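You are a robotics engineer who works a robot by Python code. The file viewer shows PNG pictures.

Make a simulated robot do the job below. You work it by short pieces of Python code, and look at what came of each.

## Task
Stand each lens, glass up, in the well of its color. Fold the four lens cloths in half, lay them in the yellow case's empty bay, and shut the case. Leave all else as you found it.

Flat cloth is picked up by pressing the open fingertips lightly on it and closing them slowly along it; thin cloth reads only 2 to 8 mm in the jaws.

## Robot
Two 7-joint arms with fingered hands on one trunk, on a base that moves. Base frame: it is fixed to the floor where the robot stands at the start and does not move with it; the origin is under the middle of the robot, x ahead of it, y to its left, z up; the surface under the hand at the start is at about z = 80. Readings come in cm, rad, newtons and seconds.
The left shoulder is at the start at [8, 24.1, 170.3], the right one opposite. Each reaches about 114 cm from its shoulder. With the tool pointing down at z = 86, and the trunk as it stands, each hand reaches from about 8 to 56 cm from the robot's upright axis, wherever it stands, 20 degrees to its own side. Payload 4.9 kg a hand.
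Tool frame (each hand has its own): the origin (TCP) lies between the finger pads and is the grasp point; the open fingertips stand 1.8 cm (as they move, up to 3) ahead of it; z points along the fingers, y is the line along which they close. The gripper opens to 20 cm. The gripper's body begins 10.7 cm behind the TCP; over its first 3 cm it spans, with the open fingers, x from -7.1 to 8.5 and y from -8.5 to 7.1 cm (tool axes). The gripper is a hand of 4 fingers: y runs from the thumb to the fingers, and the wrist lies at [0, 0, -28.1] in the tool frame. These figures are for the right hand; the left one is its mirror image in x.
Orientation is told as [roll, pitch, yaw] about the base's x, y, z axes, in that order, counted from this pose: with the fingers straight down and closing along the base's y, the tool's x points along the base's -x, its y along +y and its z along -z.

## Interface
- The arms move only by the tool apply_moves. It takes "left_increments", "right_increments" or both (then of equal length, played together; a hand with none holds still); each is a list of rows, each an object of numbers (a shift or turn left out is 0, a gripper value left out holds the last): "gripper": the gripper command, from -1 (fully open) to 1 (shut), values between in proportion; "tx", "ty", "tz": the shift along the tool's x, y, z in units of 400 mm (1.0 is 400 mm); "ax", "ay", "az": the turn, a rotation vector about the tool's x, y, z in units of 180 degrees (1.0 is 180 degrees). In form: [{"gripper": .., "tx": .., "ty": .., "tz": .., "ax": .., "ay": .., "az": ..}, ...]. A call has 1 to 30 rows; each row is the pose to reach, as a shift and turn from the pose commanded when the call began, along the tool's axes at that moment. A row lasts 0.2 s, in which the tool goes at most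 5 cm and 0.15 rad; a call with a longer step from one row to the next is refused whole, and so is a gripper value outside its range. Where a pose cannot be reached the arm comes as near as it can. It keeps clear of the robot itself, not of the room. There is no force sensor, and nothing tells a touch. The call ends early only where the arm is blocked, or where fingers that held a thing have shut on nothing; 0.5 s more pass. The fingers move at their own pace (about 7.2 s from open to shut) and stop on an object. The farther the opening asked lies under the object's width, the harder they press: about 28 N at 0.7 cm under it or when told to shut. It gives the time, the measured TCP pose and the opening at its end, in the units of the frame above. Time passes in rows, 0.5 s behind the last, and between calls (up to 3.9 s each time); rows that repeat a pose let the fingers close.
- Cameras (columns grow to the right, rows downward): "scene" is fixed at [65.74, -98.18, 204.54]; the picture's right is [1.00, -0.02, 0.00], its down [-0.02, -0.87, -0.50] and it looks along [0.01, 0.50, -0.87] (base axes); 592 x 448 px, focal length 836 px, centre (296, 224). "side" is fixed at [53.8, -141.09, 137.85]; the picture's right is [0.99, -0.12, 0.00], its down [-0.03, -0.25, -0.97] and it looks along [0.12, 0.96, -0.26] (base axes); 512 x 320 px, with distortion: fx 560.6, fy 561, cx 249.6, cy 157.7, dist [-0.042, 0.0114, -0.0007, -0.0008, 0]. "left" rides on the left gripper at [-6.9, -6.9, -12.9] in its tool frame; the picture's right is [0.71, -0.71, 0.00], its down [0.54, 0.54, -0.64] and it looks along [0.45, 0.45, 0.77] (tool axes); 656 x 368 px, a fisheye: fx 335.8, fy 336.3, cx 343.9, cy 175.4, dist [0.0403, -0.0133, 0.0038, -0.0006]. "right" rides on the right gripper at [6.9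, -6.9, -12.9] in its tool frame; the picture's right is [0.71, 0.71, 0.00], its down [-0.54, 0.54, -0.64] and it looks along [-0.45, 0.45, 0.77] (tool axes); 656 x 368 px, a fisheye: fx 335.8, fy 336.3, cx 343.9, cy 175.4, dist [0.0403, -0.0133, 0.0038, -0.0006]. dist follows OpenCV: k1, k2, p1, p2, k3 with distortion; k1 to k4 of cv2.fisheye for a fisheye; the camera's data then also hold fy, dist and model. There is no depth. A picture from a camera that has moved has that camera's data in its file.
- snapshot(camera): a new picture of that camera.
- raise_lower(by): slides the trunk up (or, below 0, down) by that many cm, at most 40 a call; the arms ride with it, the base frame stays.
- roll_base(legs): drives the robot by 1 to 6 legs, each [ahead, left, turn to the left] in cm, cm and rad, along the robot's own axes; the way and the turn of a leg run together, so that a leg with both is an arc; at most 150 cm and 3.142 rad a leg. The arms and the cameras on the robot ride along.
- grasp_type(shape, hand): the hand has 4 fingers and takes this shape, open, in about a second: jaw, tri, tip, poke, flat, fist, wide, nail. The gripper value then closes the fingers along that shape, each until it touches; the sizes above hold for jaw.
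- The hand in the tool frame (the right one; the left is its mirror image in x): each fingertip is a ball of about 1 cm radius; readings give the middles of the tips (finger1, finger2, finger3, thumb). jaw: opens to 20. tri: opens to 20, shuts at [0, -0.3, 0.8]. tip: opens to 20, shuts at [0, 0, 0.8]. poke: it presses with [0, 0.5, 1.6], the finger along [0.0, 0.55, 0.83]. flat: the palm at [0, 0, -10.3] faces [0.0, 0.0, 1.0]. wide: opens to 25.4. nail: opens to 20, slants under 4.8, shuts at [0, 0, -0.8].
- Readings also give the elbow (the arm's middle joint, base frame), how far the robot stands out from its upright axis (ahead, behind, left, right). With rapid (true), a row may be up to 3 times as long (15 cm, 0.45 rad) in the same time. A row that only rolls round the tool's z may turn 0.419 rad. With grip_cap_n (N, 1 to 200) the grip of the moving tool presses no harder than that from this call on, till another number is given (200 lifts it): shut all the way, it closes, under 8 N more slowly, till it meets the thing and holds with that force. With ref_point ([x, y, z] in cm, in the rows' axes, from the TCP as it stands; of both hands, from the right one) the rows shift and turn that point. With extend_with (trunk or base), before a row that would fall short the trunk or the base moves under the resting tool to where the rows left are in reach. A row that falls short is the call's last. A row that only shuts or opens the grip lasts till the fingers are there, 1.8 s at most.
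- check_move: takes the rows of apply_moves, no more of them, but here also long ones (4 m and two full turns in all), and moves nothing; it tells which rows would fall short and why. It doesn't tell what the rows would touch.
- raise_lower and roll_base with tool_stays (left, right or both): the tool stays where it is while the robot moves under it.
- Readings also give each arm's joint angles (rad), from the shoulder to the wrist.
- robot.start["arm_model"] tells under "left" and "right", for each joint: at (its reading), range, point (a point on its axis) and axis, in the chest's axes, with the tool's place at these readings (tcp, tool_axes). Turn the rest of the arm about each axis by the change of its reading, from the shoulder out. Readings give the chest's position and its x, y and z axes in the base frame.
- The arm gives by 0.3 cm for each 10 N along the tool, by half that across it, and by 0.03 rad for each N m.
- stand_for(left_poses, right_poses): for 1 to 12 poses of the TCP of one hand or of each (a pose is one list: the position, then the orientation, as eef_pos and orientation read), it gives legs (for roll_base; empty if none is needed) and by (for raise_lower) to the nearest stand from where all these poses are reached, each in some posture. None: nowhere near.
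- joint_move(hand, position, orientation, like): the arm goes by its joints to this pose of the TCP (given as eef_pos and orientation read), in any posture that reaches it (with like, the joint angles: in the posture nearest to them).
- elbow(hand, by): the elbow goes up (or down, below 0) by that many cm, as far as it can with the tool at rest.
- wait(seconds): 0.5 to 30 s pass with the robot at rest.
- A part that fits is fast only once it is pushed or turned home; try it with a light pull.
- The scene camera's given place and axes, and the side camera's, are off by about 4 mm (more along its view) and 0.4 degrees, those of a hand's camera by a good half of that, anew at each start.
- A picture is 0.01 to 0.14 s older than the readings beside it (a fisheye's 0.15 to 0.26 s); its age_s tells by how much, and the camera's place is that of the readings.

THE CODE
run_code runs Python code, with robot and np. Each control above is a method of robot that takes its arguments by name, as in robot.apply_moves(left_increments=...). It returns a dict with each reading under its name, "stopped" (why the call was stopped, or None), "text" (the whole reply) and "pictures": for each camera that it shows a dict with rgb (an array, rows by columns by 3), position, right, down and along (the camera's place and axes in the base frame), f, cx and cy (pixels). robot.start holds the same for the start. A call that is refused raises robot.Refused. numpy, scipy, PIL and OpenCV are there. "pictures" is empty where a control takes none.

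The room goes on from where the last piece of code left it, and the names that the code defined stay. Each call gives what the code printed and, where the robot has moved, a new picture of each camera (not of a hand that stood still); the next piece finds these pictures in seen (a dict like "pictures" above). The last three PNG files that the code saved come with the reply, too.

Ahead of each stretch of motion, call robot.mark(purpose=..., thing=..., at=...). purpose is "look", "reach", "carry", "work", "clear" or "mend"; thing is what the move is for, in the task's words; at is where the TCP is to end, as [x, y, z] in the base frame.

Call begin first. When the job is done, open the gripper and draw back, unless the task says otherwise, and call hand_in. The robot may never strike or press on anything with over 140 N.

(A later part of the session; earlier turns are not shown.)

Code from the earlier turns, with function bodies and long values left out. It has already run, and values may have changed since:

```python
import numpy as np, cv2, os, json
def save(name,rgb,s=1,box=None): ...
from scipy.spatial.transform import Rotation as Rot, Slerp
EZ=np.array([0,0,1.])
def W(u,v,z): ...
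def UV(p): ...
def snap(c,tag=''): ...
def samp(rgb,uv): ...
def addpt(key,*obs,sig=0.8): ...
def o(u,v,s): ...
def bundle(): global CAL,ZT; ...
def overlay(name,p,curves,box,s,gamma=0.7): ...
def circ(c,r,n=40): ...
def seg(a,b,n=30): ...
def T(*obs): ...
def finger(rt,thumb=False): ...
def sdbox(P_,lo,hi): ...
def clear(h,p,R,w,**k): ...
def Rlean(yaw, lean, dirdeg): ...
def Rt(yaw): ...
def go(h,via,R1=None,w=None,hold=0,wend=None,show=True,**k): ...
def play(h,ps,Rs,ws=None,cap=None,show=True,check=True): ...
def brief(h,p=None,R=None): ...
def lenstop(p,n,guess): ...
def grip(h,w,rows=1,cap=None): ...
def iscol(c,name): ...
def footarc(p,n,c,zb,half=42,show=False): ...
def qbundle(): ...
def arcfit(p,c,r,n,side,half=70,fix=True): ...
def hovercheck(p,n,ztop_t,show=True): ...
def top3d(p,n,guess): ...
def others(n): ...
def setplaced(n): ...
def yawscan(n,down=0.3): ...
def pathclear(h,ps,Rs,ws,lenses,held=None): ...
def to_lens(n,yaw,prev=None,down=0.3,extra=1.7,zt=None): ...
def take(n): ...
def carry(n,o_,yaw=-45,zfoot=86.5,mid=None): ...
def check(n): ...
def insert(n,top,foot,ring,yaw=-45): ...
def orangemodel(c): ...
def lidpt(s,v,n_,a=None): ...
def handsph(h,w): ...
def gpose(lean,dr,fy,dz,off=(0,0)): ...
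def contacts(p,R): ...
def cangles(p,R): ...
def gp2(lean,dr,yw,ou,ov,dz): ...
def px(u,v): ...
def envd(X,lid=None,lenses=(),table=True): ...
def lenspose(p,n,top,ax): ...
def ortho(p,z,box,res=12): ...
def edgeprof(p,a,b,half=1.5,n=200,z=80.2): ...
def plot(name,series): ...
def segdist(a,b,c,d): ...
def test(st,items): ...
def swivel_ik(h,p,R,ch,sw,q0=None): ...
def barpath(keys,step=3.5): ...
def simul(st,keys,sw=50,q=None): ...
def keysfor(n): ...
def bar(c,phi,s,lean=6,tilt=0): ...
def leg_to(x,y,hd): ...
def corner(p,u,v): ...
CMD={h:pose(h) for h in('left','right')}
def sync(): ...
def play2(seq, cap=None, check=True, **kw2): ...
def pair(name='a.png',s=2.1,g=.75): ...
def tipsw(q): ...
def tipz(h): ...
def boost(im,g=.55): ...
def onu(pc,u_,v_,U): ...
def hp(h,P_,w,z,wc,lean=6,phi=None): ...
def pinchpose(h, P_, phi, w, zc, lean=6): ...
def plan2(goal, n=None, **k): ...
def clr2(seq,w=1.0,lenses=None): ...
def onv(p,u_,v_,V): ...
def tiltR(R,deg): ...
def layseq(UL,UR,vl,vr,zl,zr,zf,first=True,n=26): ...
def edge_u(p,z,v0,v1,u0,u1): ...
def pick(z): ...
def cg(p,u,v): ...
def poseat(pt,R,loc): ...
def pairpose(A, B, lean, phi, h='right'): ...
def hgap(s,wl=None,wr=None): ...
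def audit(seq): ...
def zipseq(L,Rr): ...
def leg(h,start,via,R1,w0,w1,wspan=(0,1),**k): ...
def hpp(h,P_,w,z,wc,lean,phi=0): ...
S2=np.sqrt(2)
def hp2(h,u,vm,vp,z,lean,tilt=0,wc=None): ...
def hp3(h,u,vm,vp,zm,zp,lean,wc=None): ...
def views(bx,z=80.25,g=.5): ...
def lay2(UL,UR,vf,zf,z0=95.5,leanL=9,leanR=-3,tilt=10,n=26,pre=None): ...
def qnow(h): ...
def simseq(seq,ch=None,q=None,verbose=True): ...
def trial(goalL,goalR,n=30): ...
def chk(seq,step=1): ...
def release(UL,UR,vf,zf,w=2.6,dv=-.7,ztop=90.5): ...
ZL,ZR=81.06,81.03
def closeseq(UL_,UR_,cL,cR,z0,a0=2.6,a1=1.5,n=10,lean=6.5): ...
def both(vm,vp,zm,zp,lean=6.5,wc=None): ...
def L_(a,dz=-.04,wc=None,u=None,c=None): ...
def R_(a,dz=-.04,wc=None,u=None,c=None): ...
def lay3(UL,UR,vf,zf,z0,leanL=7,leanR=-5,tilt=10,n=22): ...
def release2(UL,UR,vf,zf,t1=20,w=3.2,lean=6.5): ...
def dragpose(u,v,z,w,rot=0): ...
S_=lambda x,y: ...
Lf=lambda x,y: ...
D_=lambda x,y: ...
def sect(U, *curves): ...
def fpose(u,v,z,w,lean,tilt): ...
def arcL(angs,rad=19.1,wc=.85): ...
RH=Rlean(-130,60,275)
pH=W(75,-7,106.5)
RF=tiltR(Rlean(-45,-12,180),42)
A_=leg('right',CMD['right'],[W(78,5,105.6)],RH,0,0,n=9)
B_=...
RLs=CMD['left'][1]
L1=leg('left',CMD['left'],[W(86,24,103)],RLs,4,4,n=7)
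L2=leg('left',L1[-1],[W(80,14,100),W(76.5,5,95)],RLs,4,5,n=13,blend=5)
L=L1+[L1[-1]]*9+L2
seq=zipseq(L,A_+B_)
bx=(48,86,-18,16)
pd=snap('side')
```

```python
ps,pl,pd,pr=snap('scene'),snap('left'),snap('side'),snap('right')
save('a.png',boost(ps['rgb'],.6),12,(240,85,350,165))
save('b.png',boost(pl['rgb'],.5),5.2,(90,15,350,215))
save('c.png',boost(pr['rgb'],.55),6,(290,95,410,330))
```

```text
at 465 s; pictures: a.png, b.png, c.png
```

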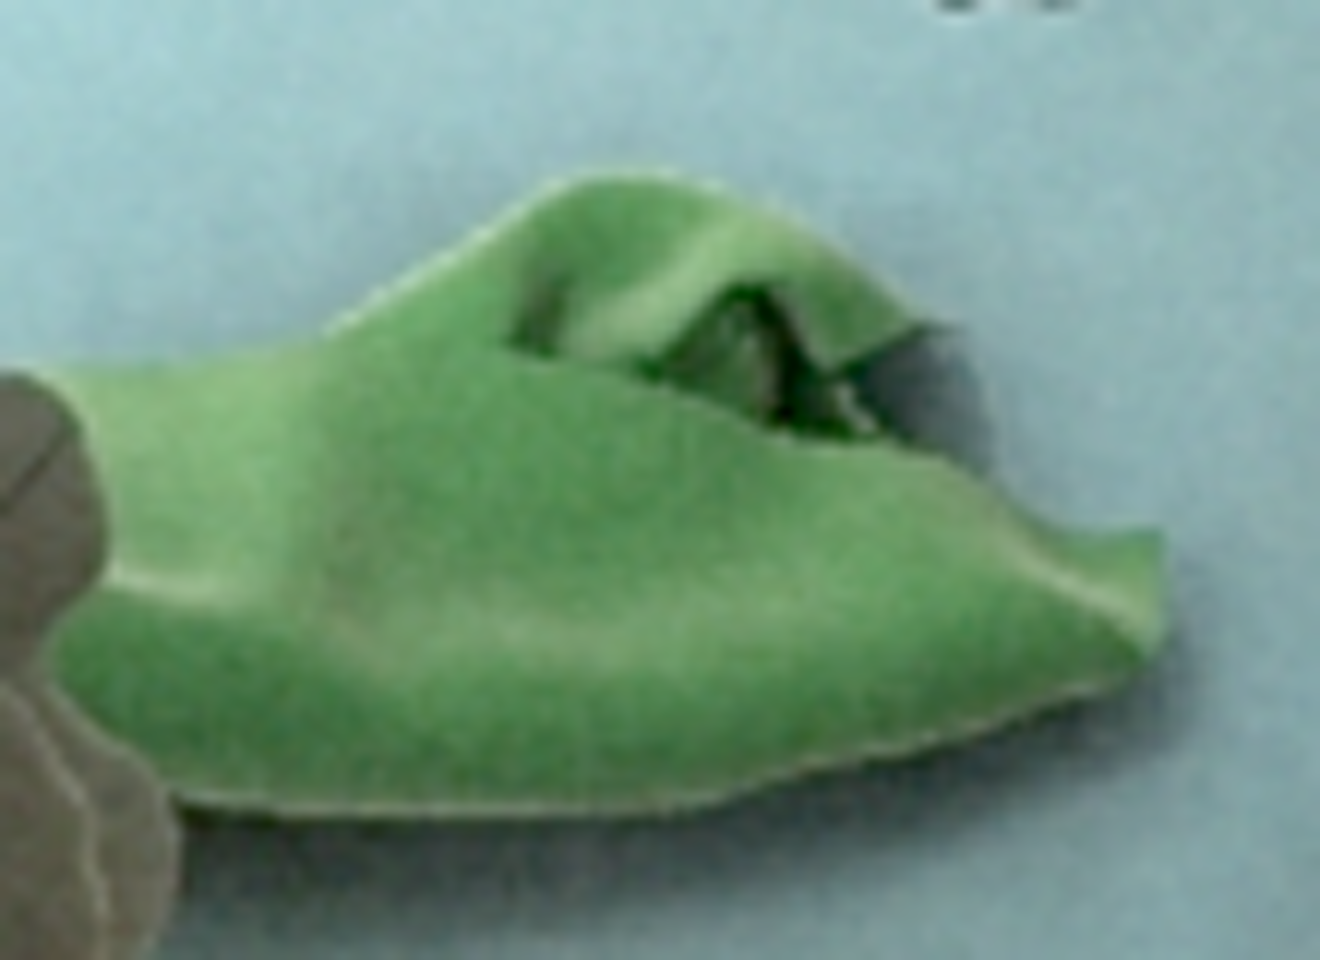

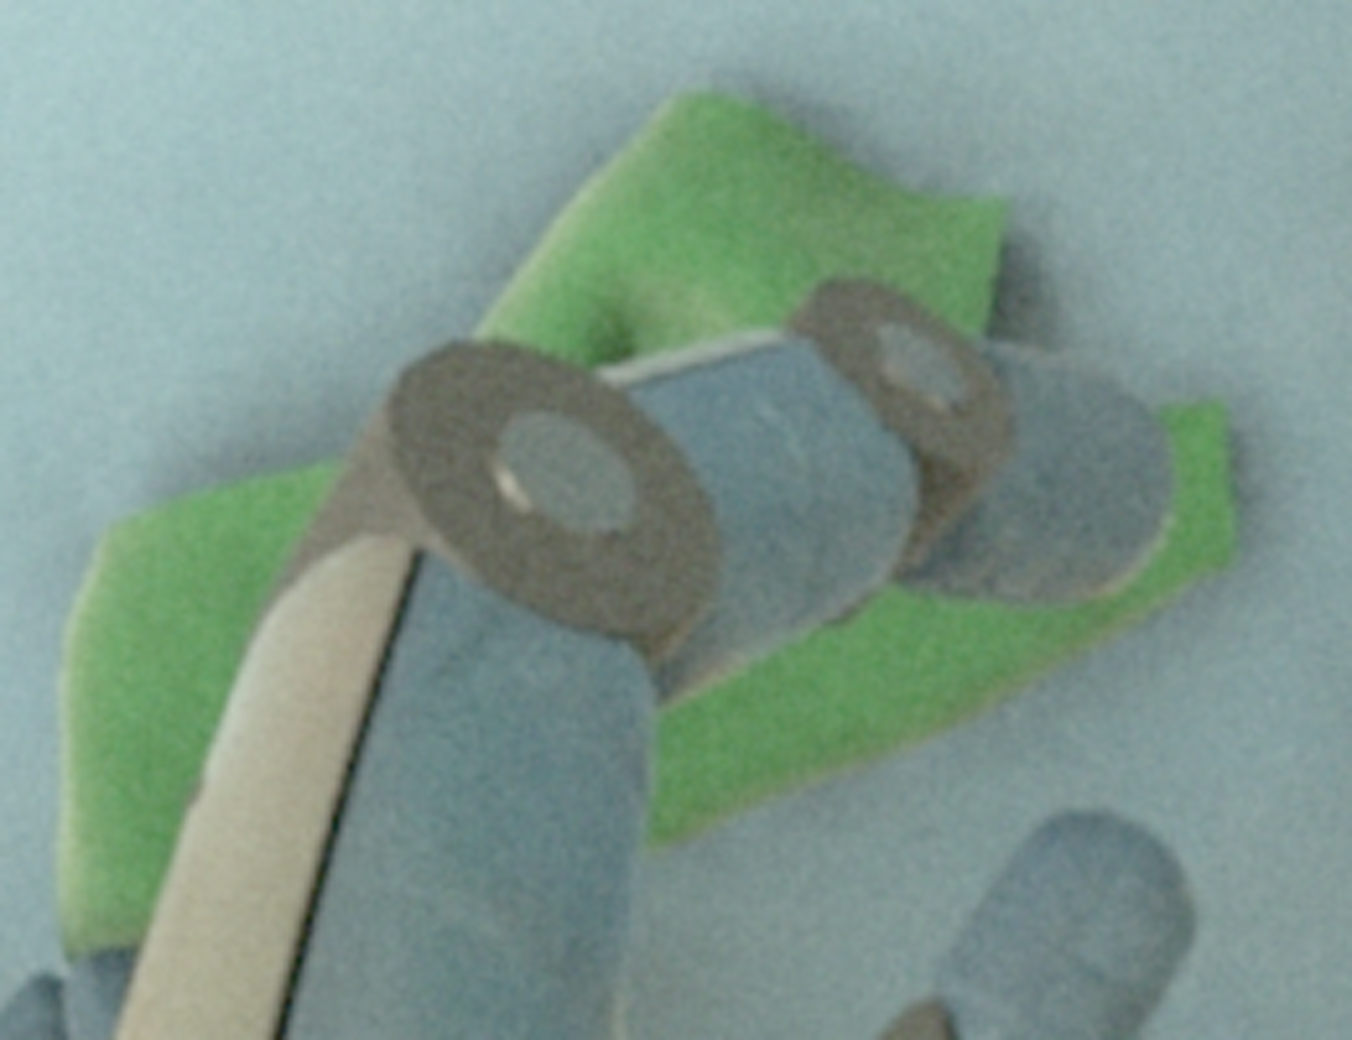

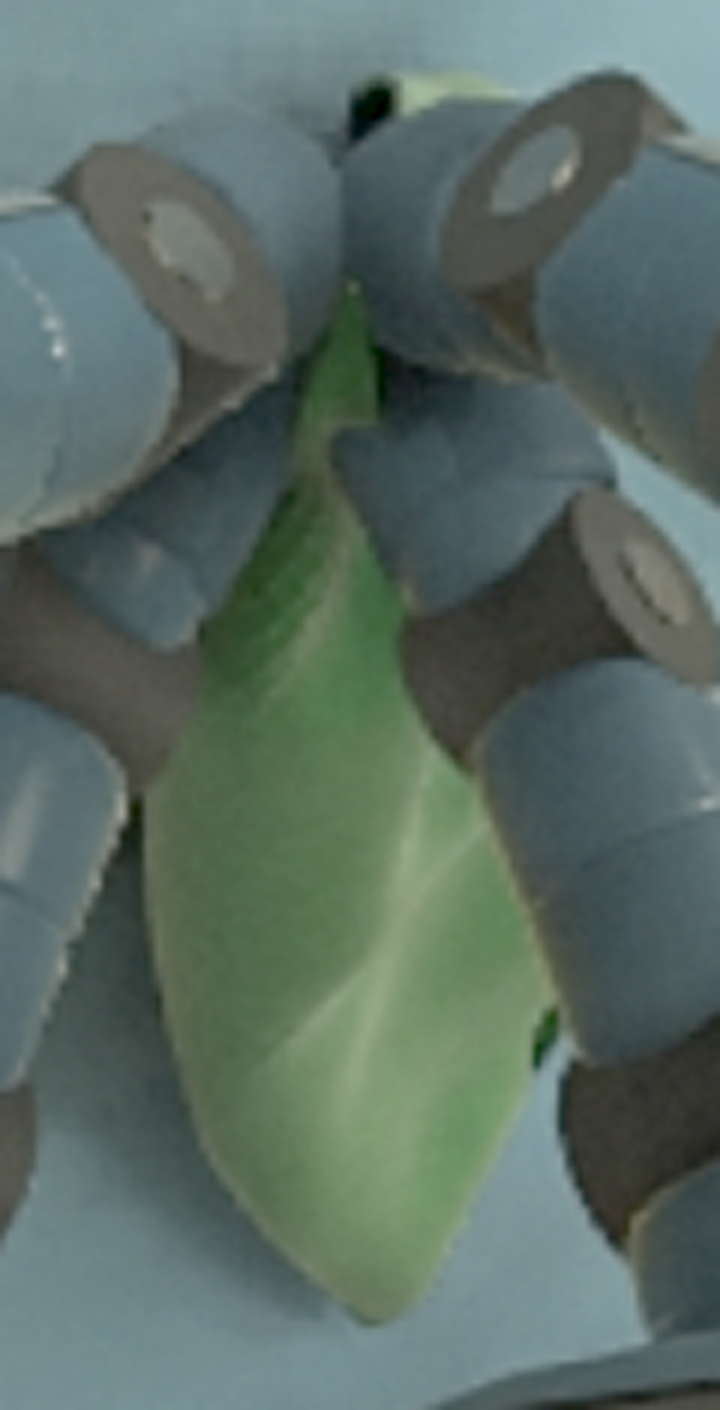

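```python
S_=lambda x,y:(ps,240+(x+.5)/12-.5,85+(y+.5)/12-.5)
Lf=lambda x,y:(pl,90+(x+.5)/5.2-.5,15+(y+.5)/5.2-.5)
D_=lambda x,y:(pd,150+(x+.5)/7-.5,165+(y+.5)/7-.5)
print('T',T(S_(1163,533),Lf(1222,403)))
print('fold end',T(S_(1155,650),Lf(1237,560)))
print('B',T(S_(925,325),Lf(1007,200)))
for U in (70,72,74,75.5):
    print(U,sect(U,[S_(500,820),S_(700,805),S_(850,762),S_(1000,720),S_(1140,670)],[Lf(660,850),Lf(800,790),Lf(950,725),Lf(1100,640),Lf(1230,570)]))
def RLd(delta,lean,tilt=0):
    return Rot.from_rotvec(EZ*np.radians(delta)).as_matrix()@tiltR(Rlean(-225,lean,180),tilt)
def thumbpose(S,span,R,wc=None):
    r=span/S2; w=2*(r-1)
    return (W(*S)-R@np.array([0,-r,.8]),R,w if wc is None else wc)
def tips_of(pose_,w=None):
    p,R,w0=pose_; r=(w0 if w is None else w)/2+1
    return [UV(p+R@np.array(t)).round(2).tolist() for t in [(-r,0,.8),(0,r,.8),(r,0,.8),(0,-r,.8)]]
Rg=RLd(25,-6.5,2.5)
print(tips_of(thumbpose((73.5,1.1,ZL+.2),5,Rg)))
```

```text
T (array([76.47,  1.89, 80.79]), [0.06, 0.06])
fold end (array([76.56, -0.82, 81.5 ]), [0.12, 0.12])
B (array([72.83,  5.68, 80.55]), [0.36, 0.36])
70 (array([-4.36, 81.64]), array([ 0., -0.]))
72 (array([-3.44, 81.63]), array([0., 0.]))
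74 (array([-2.42, 81.47]), array([0., 0.]))
75.5 (array([-1.61, 81.47]), array([0., 0.]))
[[69.01, -1.02, 81.83], [71.12, -5.55, 81.61], [75.61, -3.43, 81.04], [73.5, 1.1, 81.26]]
at 465 s; pictures: none, as the robot has not moved
```

```python
Rg=RLd(26,-6.5,2.5); Sg=(73.4,.8,ZL+.2)
g0=thumbpose(Sg,5.2,Rg)
L=leg('left',CMD['left'],[g0[0]+[0,0,5],g0[0]+[0,0,1.6]],Rg,5,g0[2],n=9,blend=3,rspan=(0,.8))
L+=[(g0[0]+[0,0,dz],Rg,g0[2]) for dz in (1.0,.5,.15,0)]
seq=[{'left':a} for a in L]; audit(seq)
print('gap',min(hgap({'left':a,'right':(*CMD['right'],0)}) for a in L))
robot.mark(purpose='mend',thing='green lens cloth',at=g0[0].tolist())
r=play2(seq); print(tipz('left'))
ps,pl,pd=snap('scene'),snap('left'),snap('side')
save('a.png',boost(ps['rgb'],.6),9,(240,70,370,175))
save('b.png',boost(pl['rgb'],.5),2.1)
save('c.png',boost(pd['rgb'][185:270,170:310],.6),8)
```

```text
left (-0.02, 'table', 12) |  rows 13 step 2.05 0.089
gap 7.120381131550083
left t=467.6 uv=[72.3  -2.58 82.3 ] rpy=[  2.9  -6.2 154.6] w=5.29 err=[-0.02  0.09  0.07] rot=[-0.2 -0.1 -0.1] chest z 156.97
     [[-3.6, -0.05, 0.9], [0.07, 3.58, 0.82], [3.57, 0.01, 0.74], [0.06, -3.55, 0.84]]
[[68.83, -1.37, 81.79], [71.12, -6.0, 81.66], [75.56, -3.76, 81.18], [73.4, 0.74, 81.28]]
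at 468 s; pictures: scene, left, side, a.png, b.png, c.png
```

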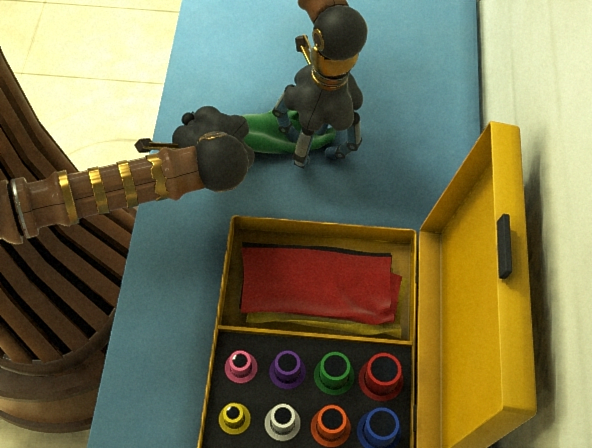

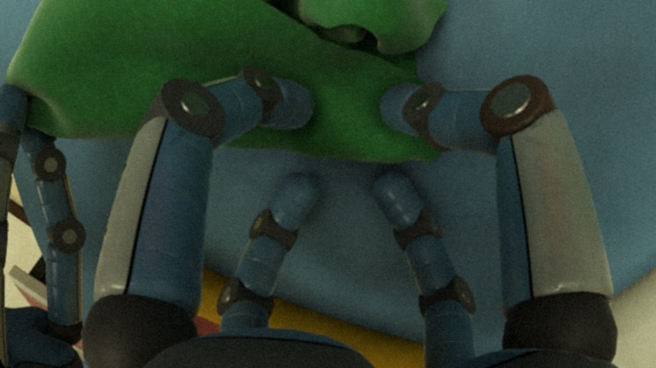

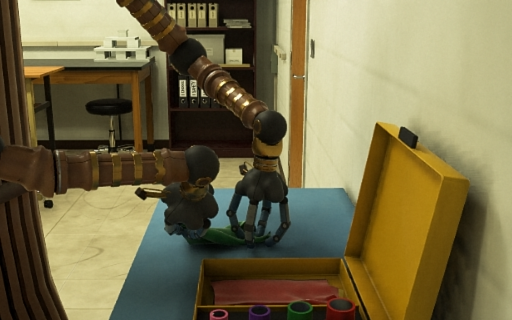

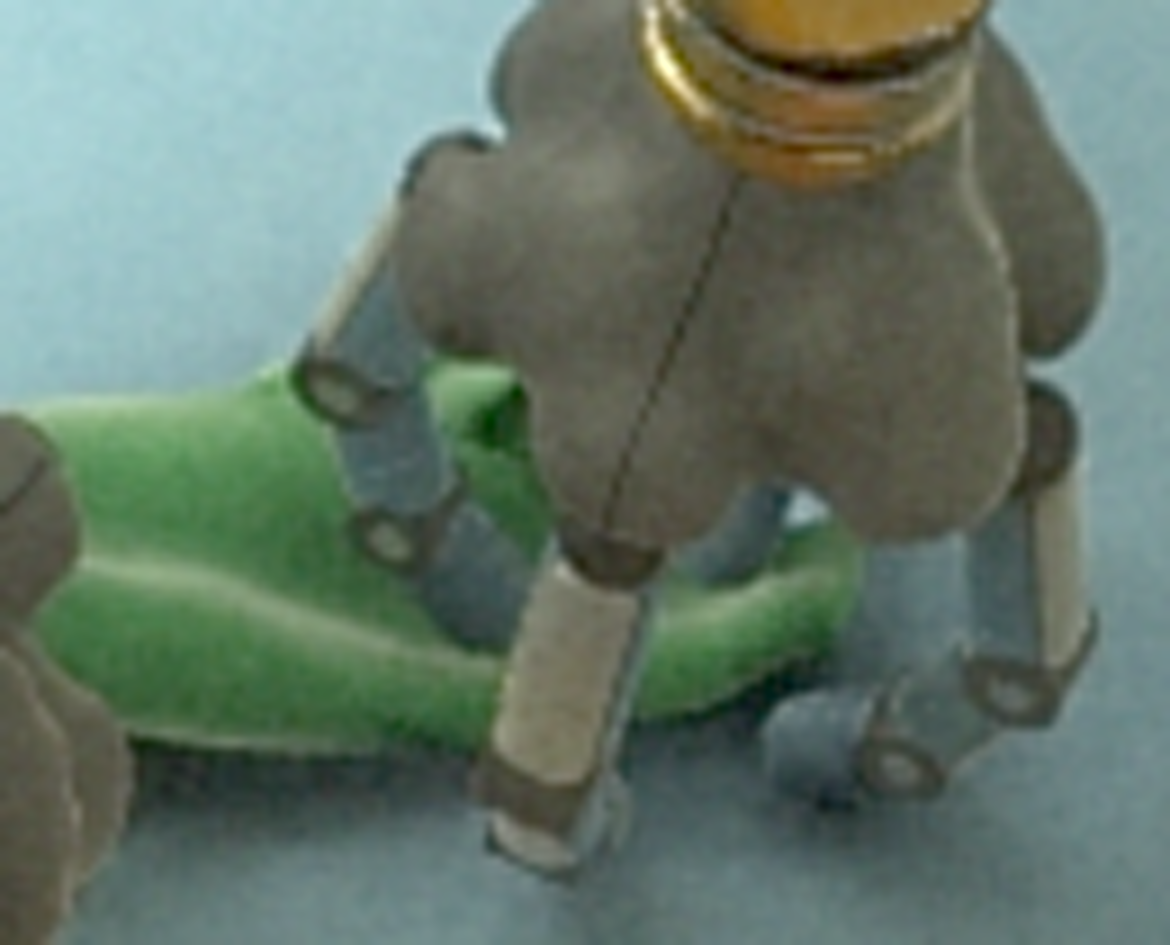

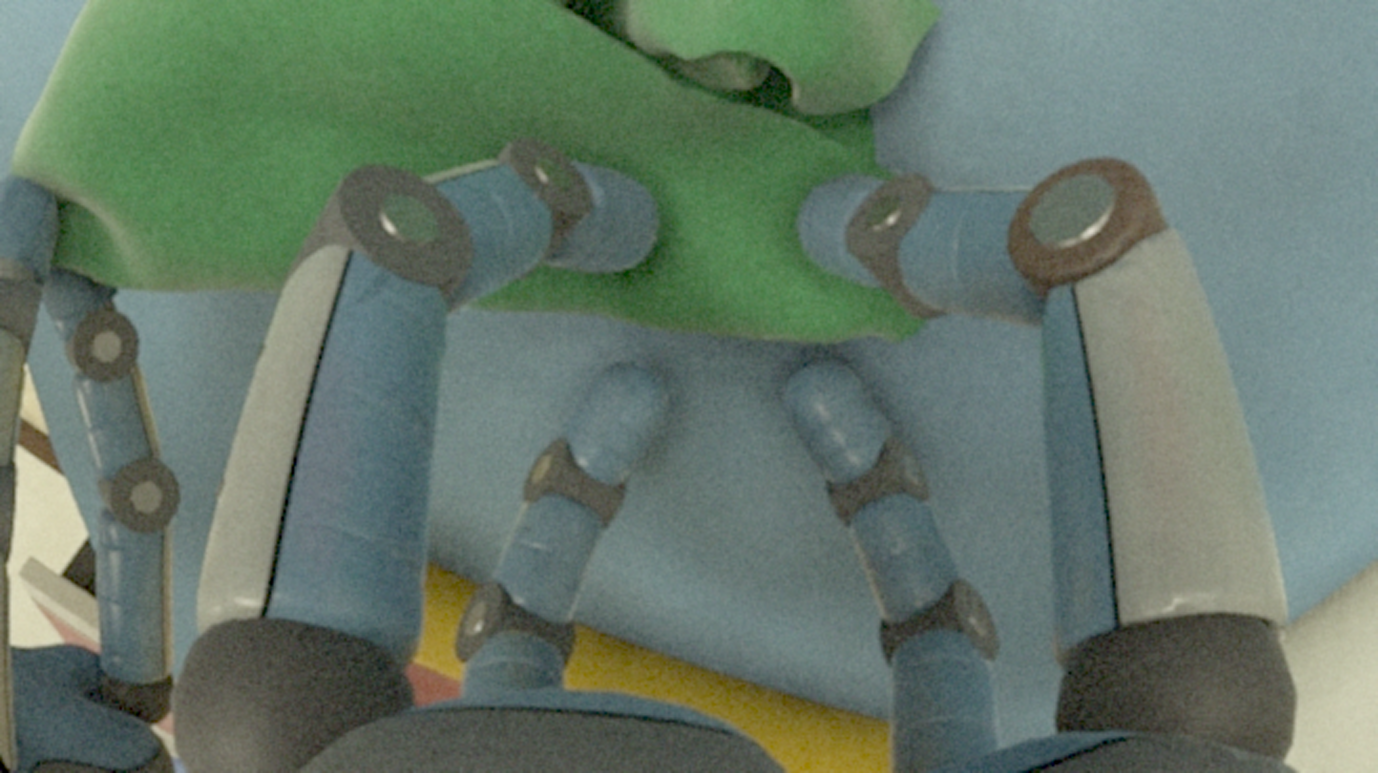

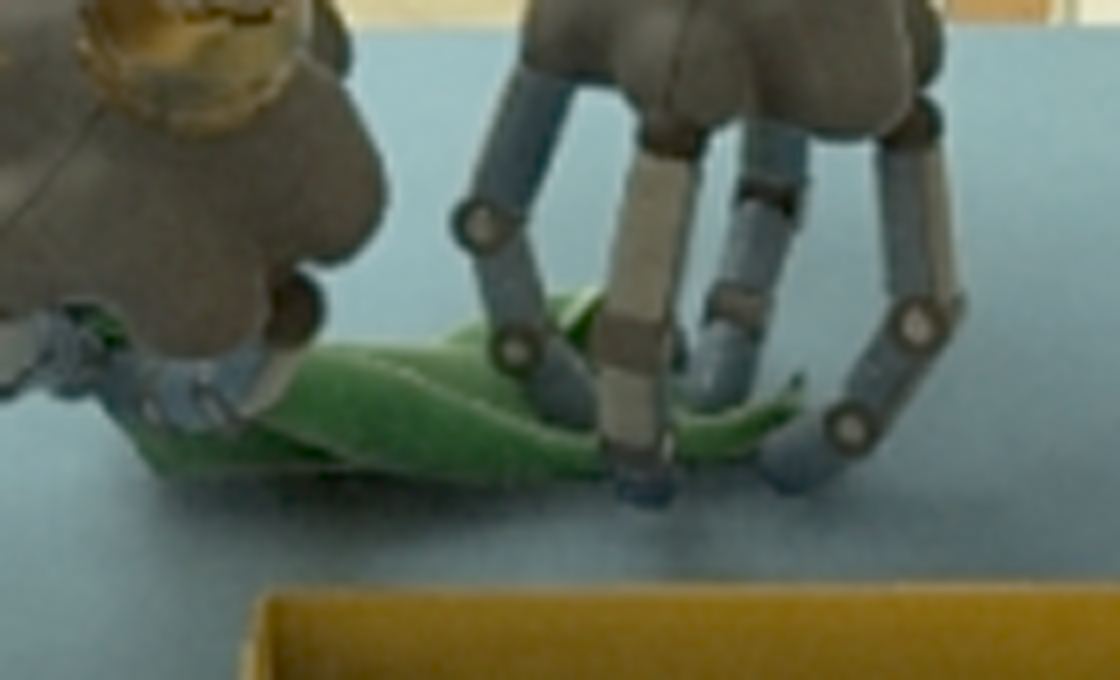

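```python
L=[thumbpose((73.4,.8,ZL+.2+dz),sp,Rg,wc) for sp,dz,wc in [(4.9,-.03,None),(4.6,-.03,None),(4.3,-.03,None),(4.0,-.03,None),(3.7,-.02,None),(3.4,0,None),(3.1,.03,None),(2.85,.06,None),(2.65,.1,1.6),(2.5,.13,1.2),(2.4,.16,.85),(2.4,.18,.85),(2.4,.2,.85)]]
pe=L[-1][0]
L+=[(pe+[0,0,dz],Rg,.85) for dz in (.3,.9,1.7,2.6,3.3)]
seq=[{'left':a} for a in L]; audit(seq)
robot.mark(purpose='work',thing='green lens cloth',at=L[-1][0].tolist())
r=play2(seq); print(tipz('left'),tipz('right'))
ps,pl,pd=snap('scene'),snap('left'),snap('side')
save('a.png',boost(ps['rgb'],.6),9,(240,70,370,175))
save('b.png',boost(pl['rgb'],.5),2.1)
save('c.png',boost(pd['rgb'][185:270,170:310],.6),8)
```

```text
left (-0.04, 'table', 0) |  rows 18 step 0.9 0
STOPPED stopped in row 18 (left hand): the held thing left the tool; the commanded pose is now the measured one time_s: 471.7
left_eef_pos: [72.39, -8.76, 85.05]
left_orientation: [0.051, -0.106, 2.697]
left_gripper_width: 1.13
left_shape: jaw
left_fingertips: [[-1.47, 0.04, 0.83], [-0.02, 1.46, 0.74], [1.52, -0.07, 0.84], [0.01, -1.47, 0.78]]
left_joint angles: [1.108, 0.826, -1.906, 1.583, 0.902, -1.382, -0.888]
left_elbow: [56.3, 26.0, 125.6]
right_eef_pos: [53.56, -12.71, 86.67]
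right_orientation: [0.468, 0.62, -0.667]
right_gripper_width: 0.0
right_shape: jaw
right_fingertips: [[1.19, 0.17, 1.11], [0.11, 1.2, 1.19], [-1.42, -0.19, 1.0], [0.04, -0.95, 0.92]]
right_joint angles: [0.635, 0.265, -1.414
left t=471.7 uv=[72.91 -0.76 85.05] rpy=[  2.9  -6.1 154.5] w=1.13 err=[0. 0. 0.] rot=[0. 0. 0.] chest z 156.93
     [[-1.47, 0.04, 0.83], [-0.02, 1.46, 0.74], [1.52, -0.07, 0.84], [0.01, -1.47, 0.78]]
[[71.42, -0.33, 84.38], [72.34, -2.15, 84.39], [74.27, -1.2, 84.05], [73.31, 0.61, 84.2]] [[53.7, -5.41, 86.62], [55.15, -5.18, 86.31], [55.28, -6.83, 85.05], [53.76, -6.72, 85.68]]
at 472 s; pictures: scene, left, side, a.png, b.png, c.png
```

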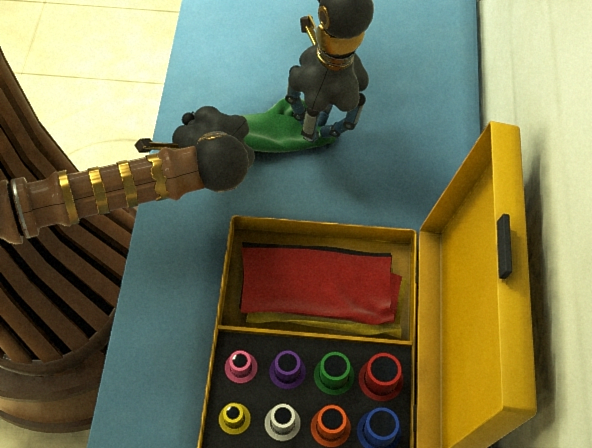

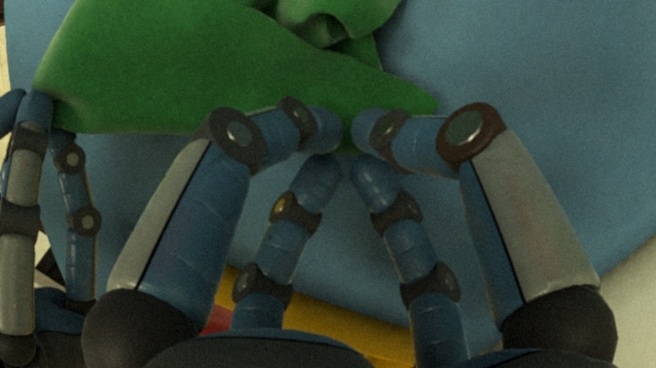

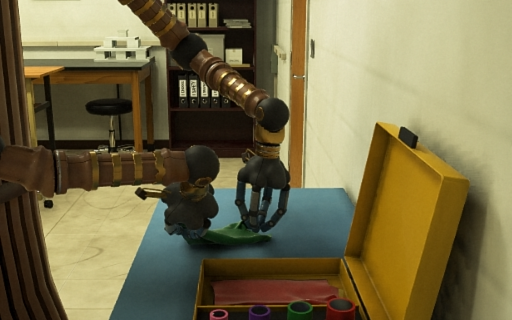

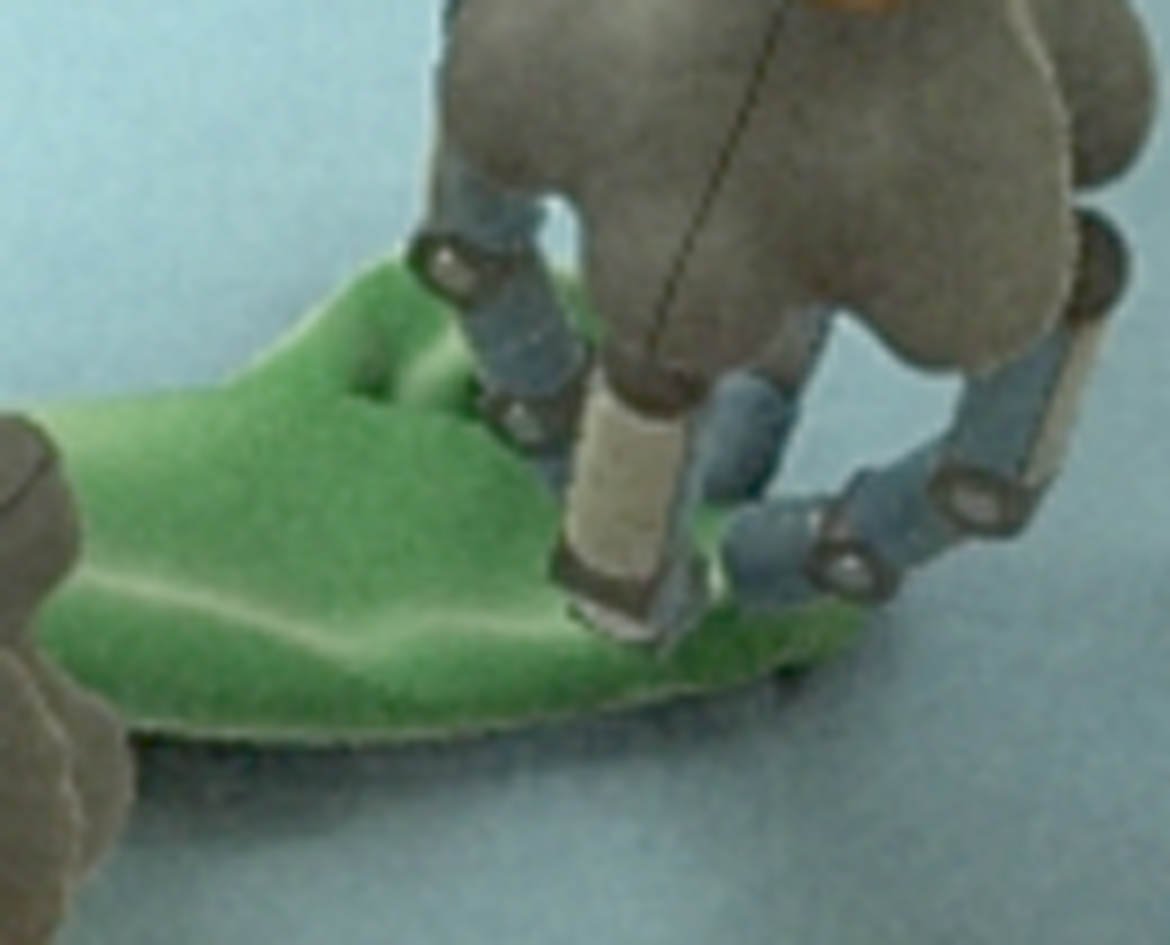

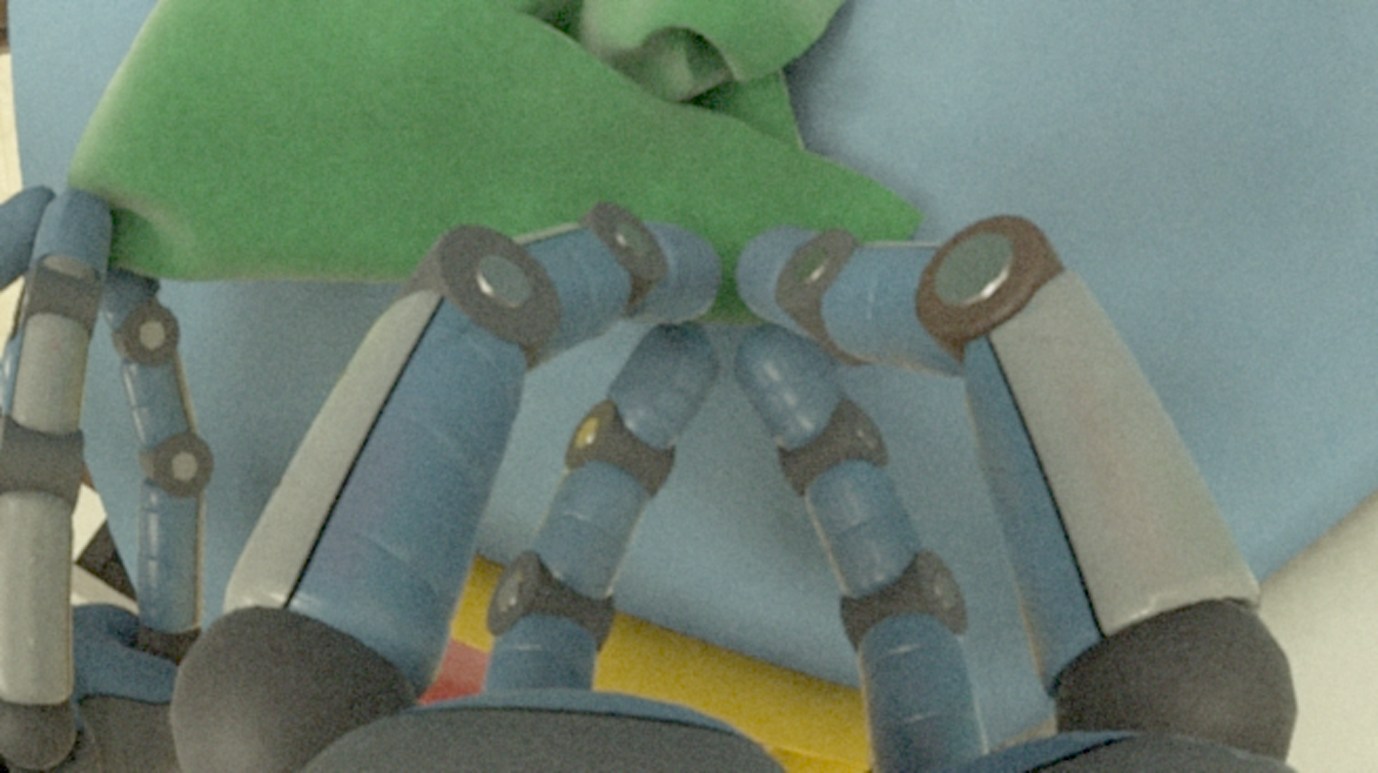

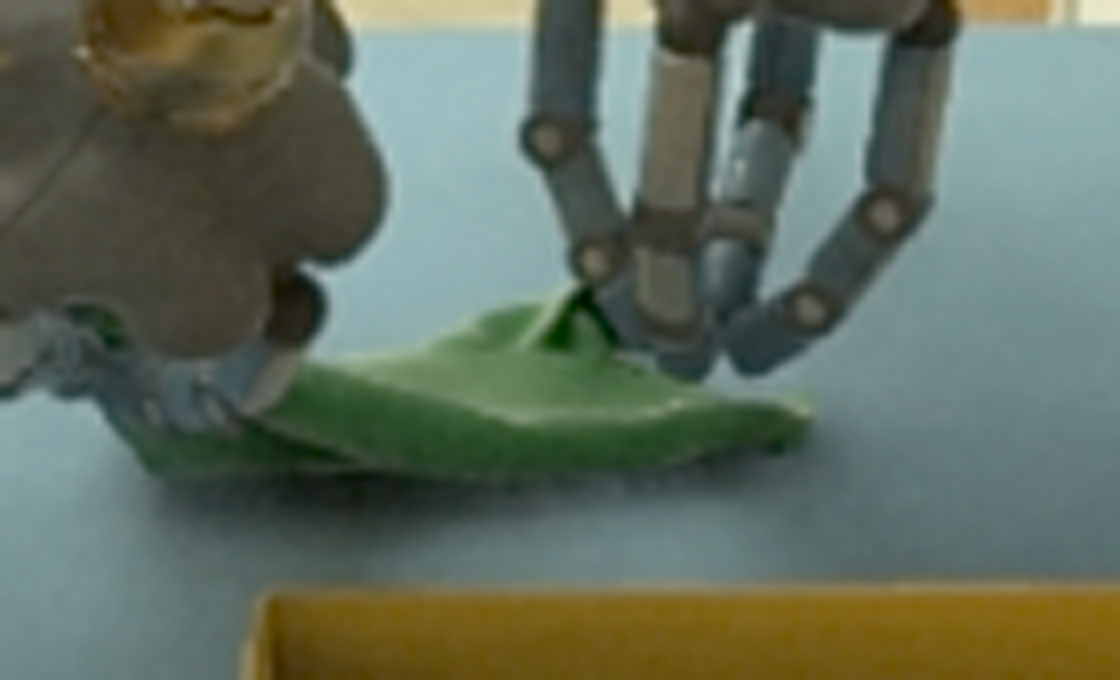

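```python
bx=(60,84,-10,12)
save('a.png',np.hstack([boost(ortho(p,81,bx,30),.55) for p in (pl,ps)]),1)
save('b.png',boost(pl['rgb'],.5),5,(230,0,480,180))
```

```text
at 472 s; pictures: a.png, b.png
```

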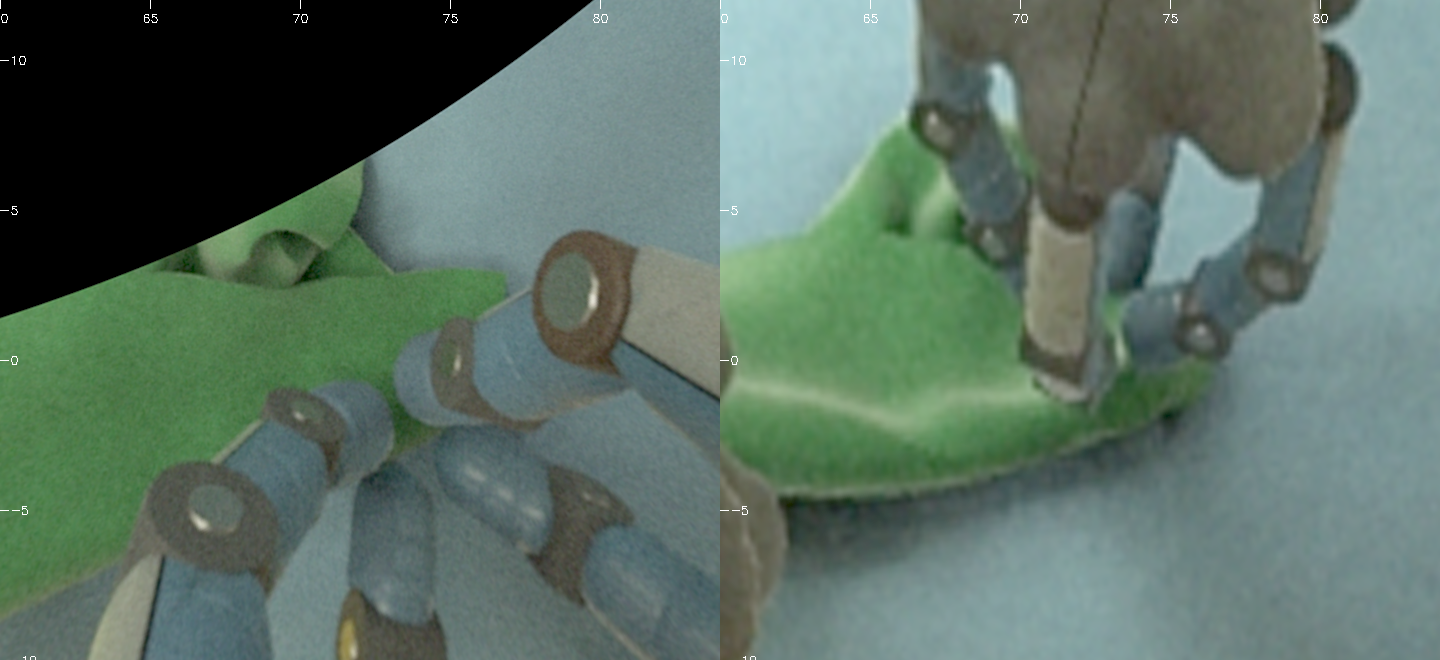

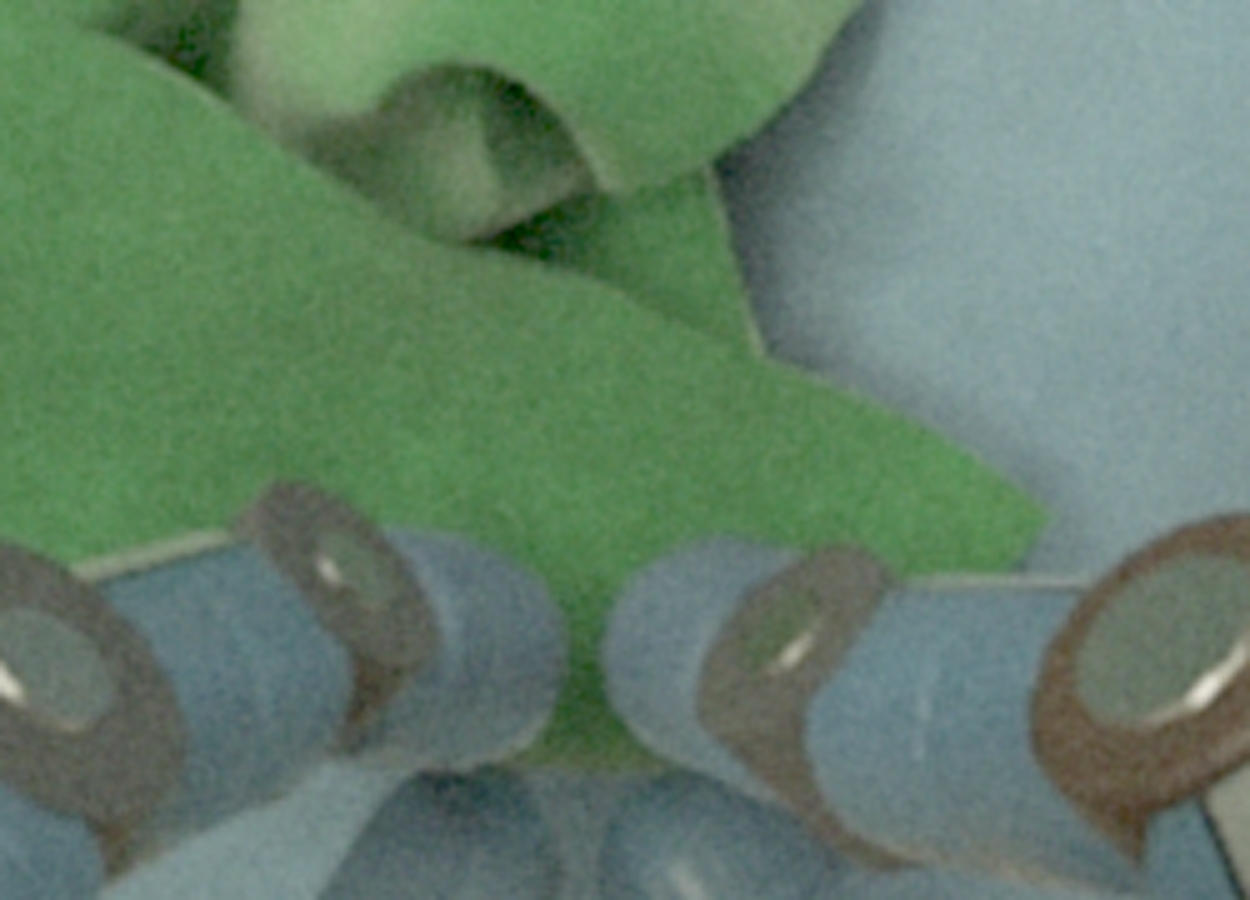

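```python
sync()
def f1pose(u,v,z,w=1.6,R=None):
    R=RLd(0,6,-5) if R is None else R
    return (W(u,v,z)-R@np.array([-(w/2+1),0,.8]),R,w)
f0=f1pose(75.3,1.2,81.0); print(tips_of(f0))
L=leg('left',CMD['left'],[f0[0]+[0,0,2.6],f0[0]+[0,0,.8]],f0[1],1.6,1.6,n=7,blend=1.5,rspan=(0,.85))
L+=[(f0[0]+[0,0,.25],f0[1],1.6),f0,f0]; nl=len(L)
f1=f1pose(75.6,21,81.0)
L+=leg('left',f0,[f1[0]],f1[1],1.6,1.6,n=18)
RR1=tiltR(Rlean(-45,0,180),15)
r0=(*CMD['right'],0)
ra=leg('right',r0,[W(56.3,-6.4,88.2)],tiltR(Rlean(-45,-8,180),34),0,0,n=nl)
Rr=ra+leg('right',ra[-1],[W(57.6,1,91.3),W(58,12,91.8)],RR1,0,0,n=18,blend=4)
seq=zipseq(L,Rr); audit(seq); simseq(seq); print(chk(seq,1)[:60])
def Pof(s): return s['right'][0]+s['right'][1]@np.array([-.6,.5,1.1])
for s in seq[nl-1::3]: 
    fp=s['left'][0]+s['left'][1]@np.array([-1.8,0,.8]); print(UV(Pof(s)).round(1),UV(fp).round(1),round(np.linalg.norm(Pof(s)-fp+[0,0,1]),1))
```

```text
[[75.3, 1.2, 81.0], [75.3, -1.34, 81.22], [77.83, -1.31, 81.49], [77.83, 1.22, 81.27]]
left (-0.05, 'table', 8) | right (4.52, 'table', 0) | hands 7.6 19 rows 28 step 1.38 0.107
err {'left': np.float64(0.0), 'right': np.float64(0.0)} gap 21.5 lim {'left': np.float64(0.38), 'right': np.float64(0.57)}
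   left [ 1.45  1.05 -2.18  1.59  0.92 -0.92 -1.53] elbow [ 47.  45. 132.] shoulder [ 28.  13. 157.]
   right [-0.22  0.59 -1.27  1.44  0.67 -1.38  0.33] elbow [ 38. -32. 120.] shoulder [ 12. -32. 157.]
every row is in reach
left fingertips at the last pose, as n
[56.9 -5.8 87.2] [75.3  1.2 81. ] 20.9
[57.2 -4.2 87.8] [75.3  3.1 81. ] 21.0
[57.8 -0.8 89.2] [75.4  7.  81. ] 21.3
[58.3  2.9 90.2] [75.4 11.1 81. ] 21.5
[58.5  6.8 90.5] [75.5 15.2 81. ] 21.7
[58.7 10.5 90.6] [75.6 19.1 81. ] 21.7
[58.8 12.2 90.7] [75.6 21.  81. ] 21.8
at 472 s; pictures: scene, side
```

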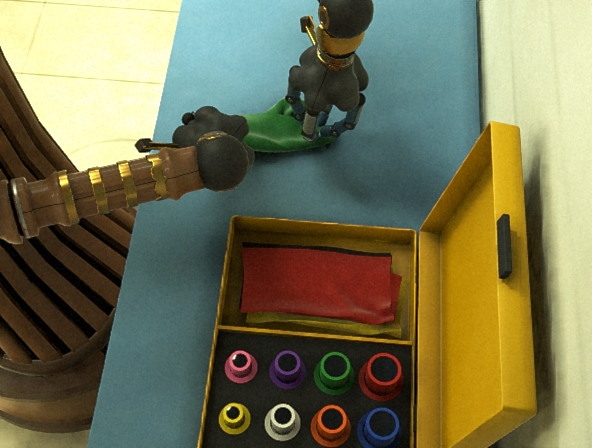

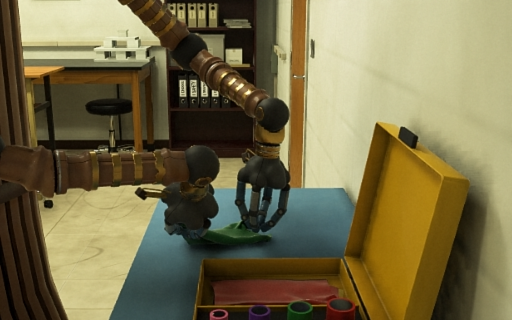

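```python
Rd=RLd(0,6,-9)
f0=f1pose(75.3,1.2,81.0,R=Rd); print(tips_of(f0))
L=leg('left',CMD['left'],[f0[0]+[0,0,2.6],f0[0]+[0,0,.8]],f0[1],1.6,1.6,n=7,blend=1.5,rspan=(0,.85))
L+=[(f0[0]+[0,0,.25],f0[1],1.6),f0,f0]; nl=len(L)
f1=f1pose(75.6,21,81.0,R=Rd)
L+=leg('left',f0,[f1[0]],f1[1],1.6,1.6,n=18)
ra=leg('right',r0,[W(56.0,-6.4,88.2)],tiltR(Rlean(-45,-8,180),34),0,0,n=nl)
Rr=ra+leg('right',ra[-1],[W(57.9,1,91.3),W(58.6,12,91.8)],RR1,0,0,n=18,blend=4)
seq=zipseq(L,Rr); audit(seq)
robot.mark(purpose='mend',thing='green lens cloth',at=f1[0].tolist())
r=play2(seq); print(tipz('left'))
bx=(52,88,-4,34); views(bx,z=80.4,g=.6)
pd=snap('side'); save('c.png',boost(pd['rgb'][160:255,165:315],.6),8)
```

```text
[[75.3, 1.2, 81.0], [75.3, -1.31, 81.4], [77.83, -1.27, 81.66], [77.83, 1.24, 81.26]]
left (-0.05, 'table', 8) | right (4.52, 'table', 0) | hands 7.4 27 rows 28 step 1.38 0.111
left t=477.7 uv=[76.8  19.84 82.28] rpy=[  2.2  10.7 129.4] w=1.57 err=[ 0.01 -0.05  0.16] rot=[-0.1 -0.1  0. ] chest z 156.91
     [[-1.82, -0.07, 0.82], [-0.01, 1.84, 0.81], [1.78, -0.01, 0.81], [-0.03, -1.84, 0.73]]
right t=477.7 uv=[58.56 12.04 91.77] rpy=[ 11.   10.7 -50.3] w=0.0 err=[-0.04  0.04 -0.03] rot=[ 0.3 -0.1 -0. ] chest z 156.91
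     [[1.19, 0.17, 1.11], [0.11, 1.2, 1.19], [-1.32, -0.23, 1.01], [0.04, -0.95, 0.92]]
[[75.65, 21.01, 81.13], [75.58, 18.41, 81.55], [78.14, 18.49, 81.82], [78.15, 21.05, 81.49]]
at 479 s; pictures: scene, right, left, side, a.png, b.png, c.png
```

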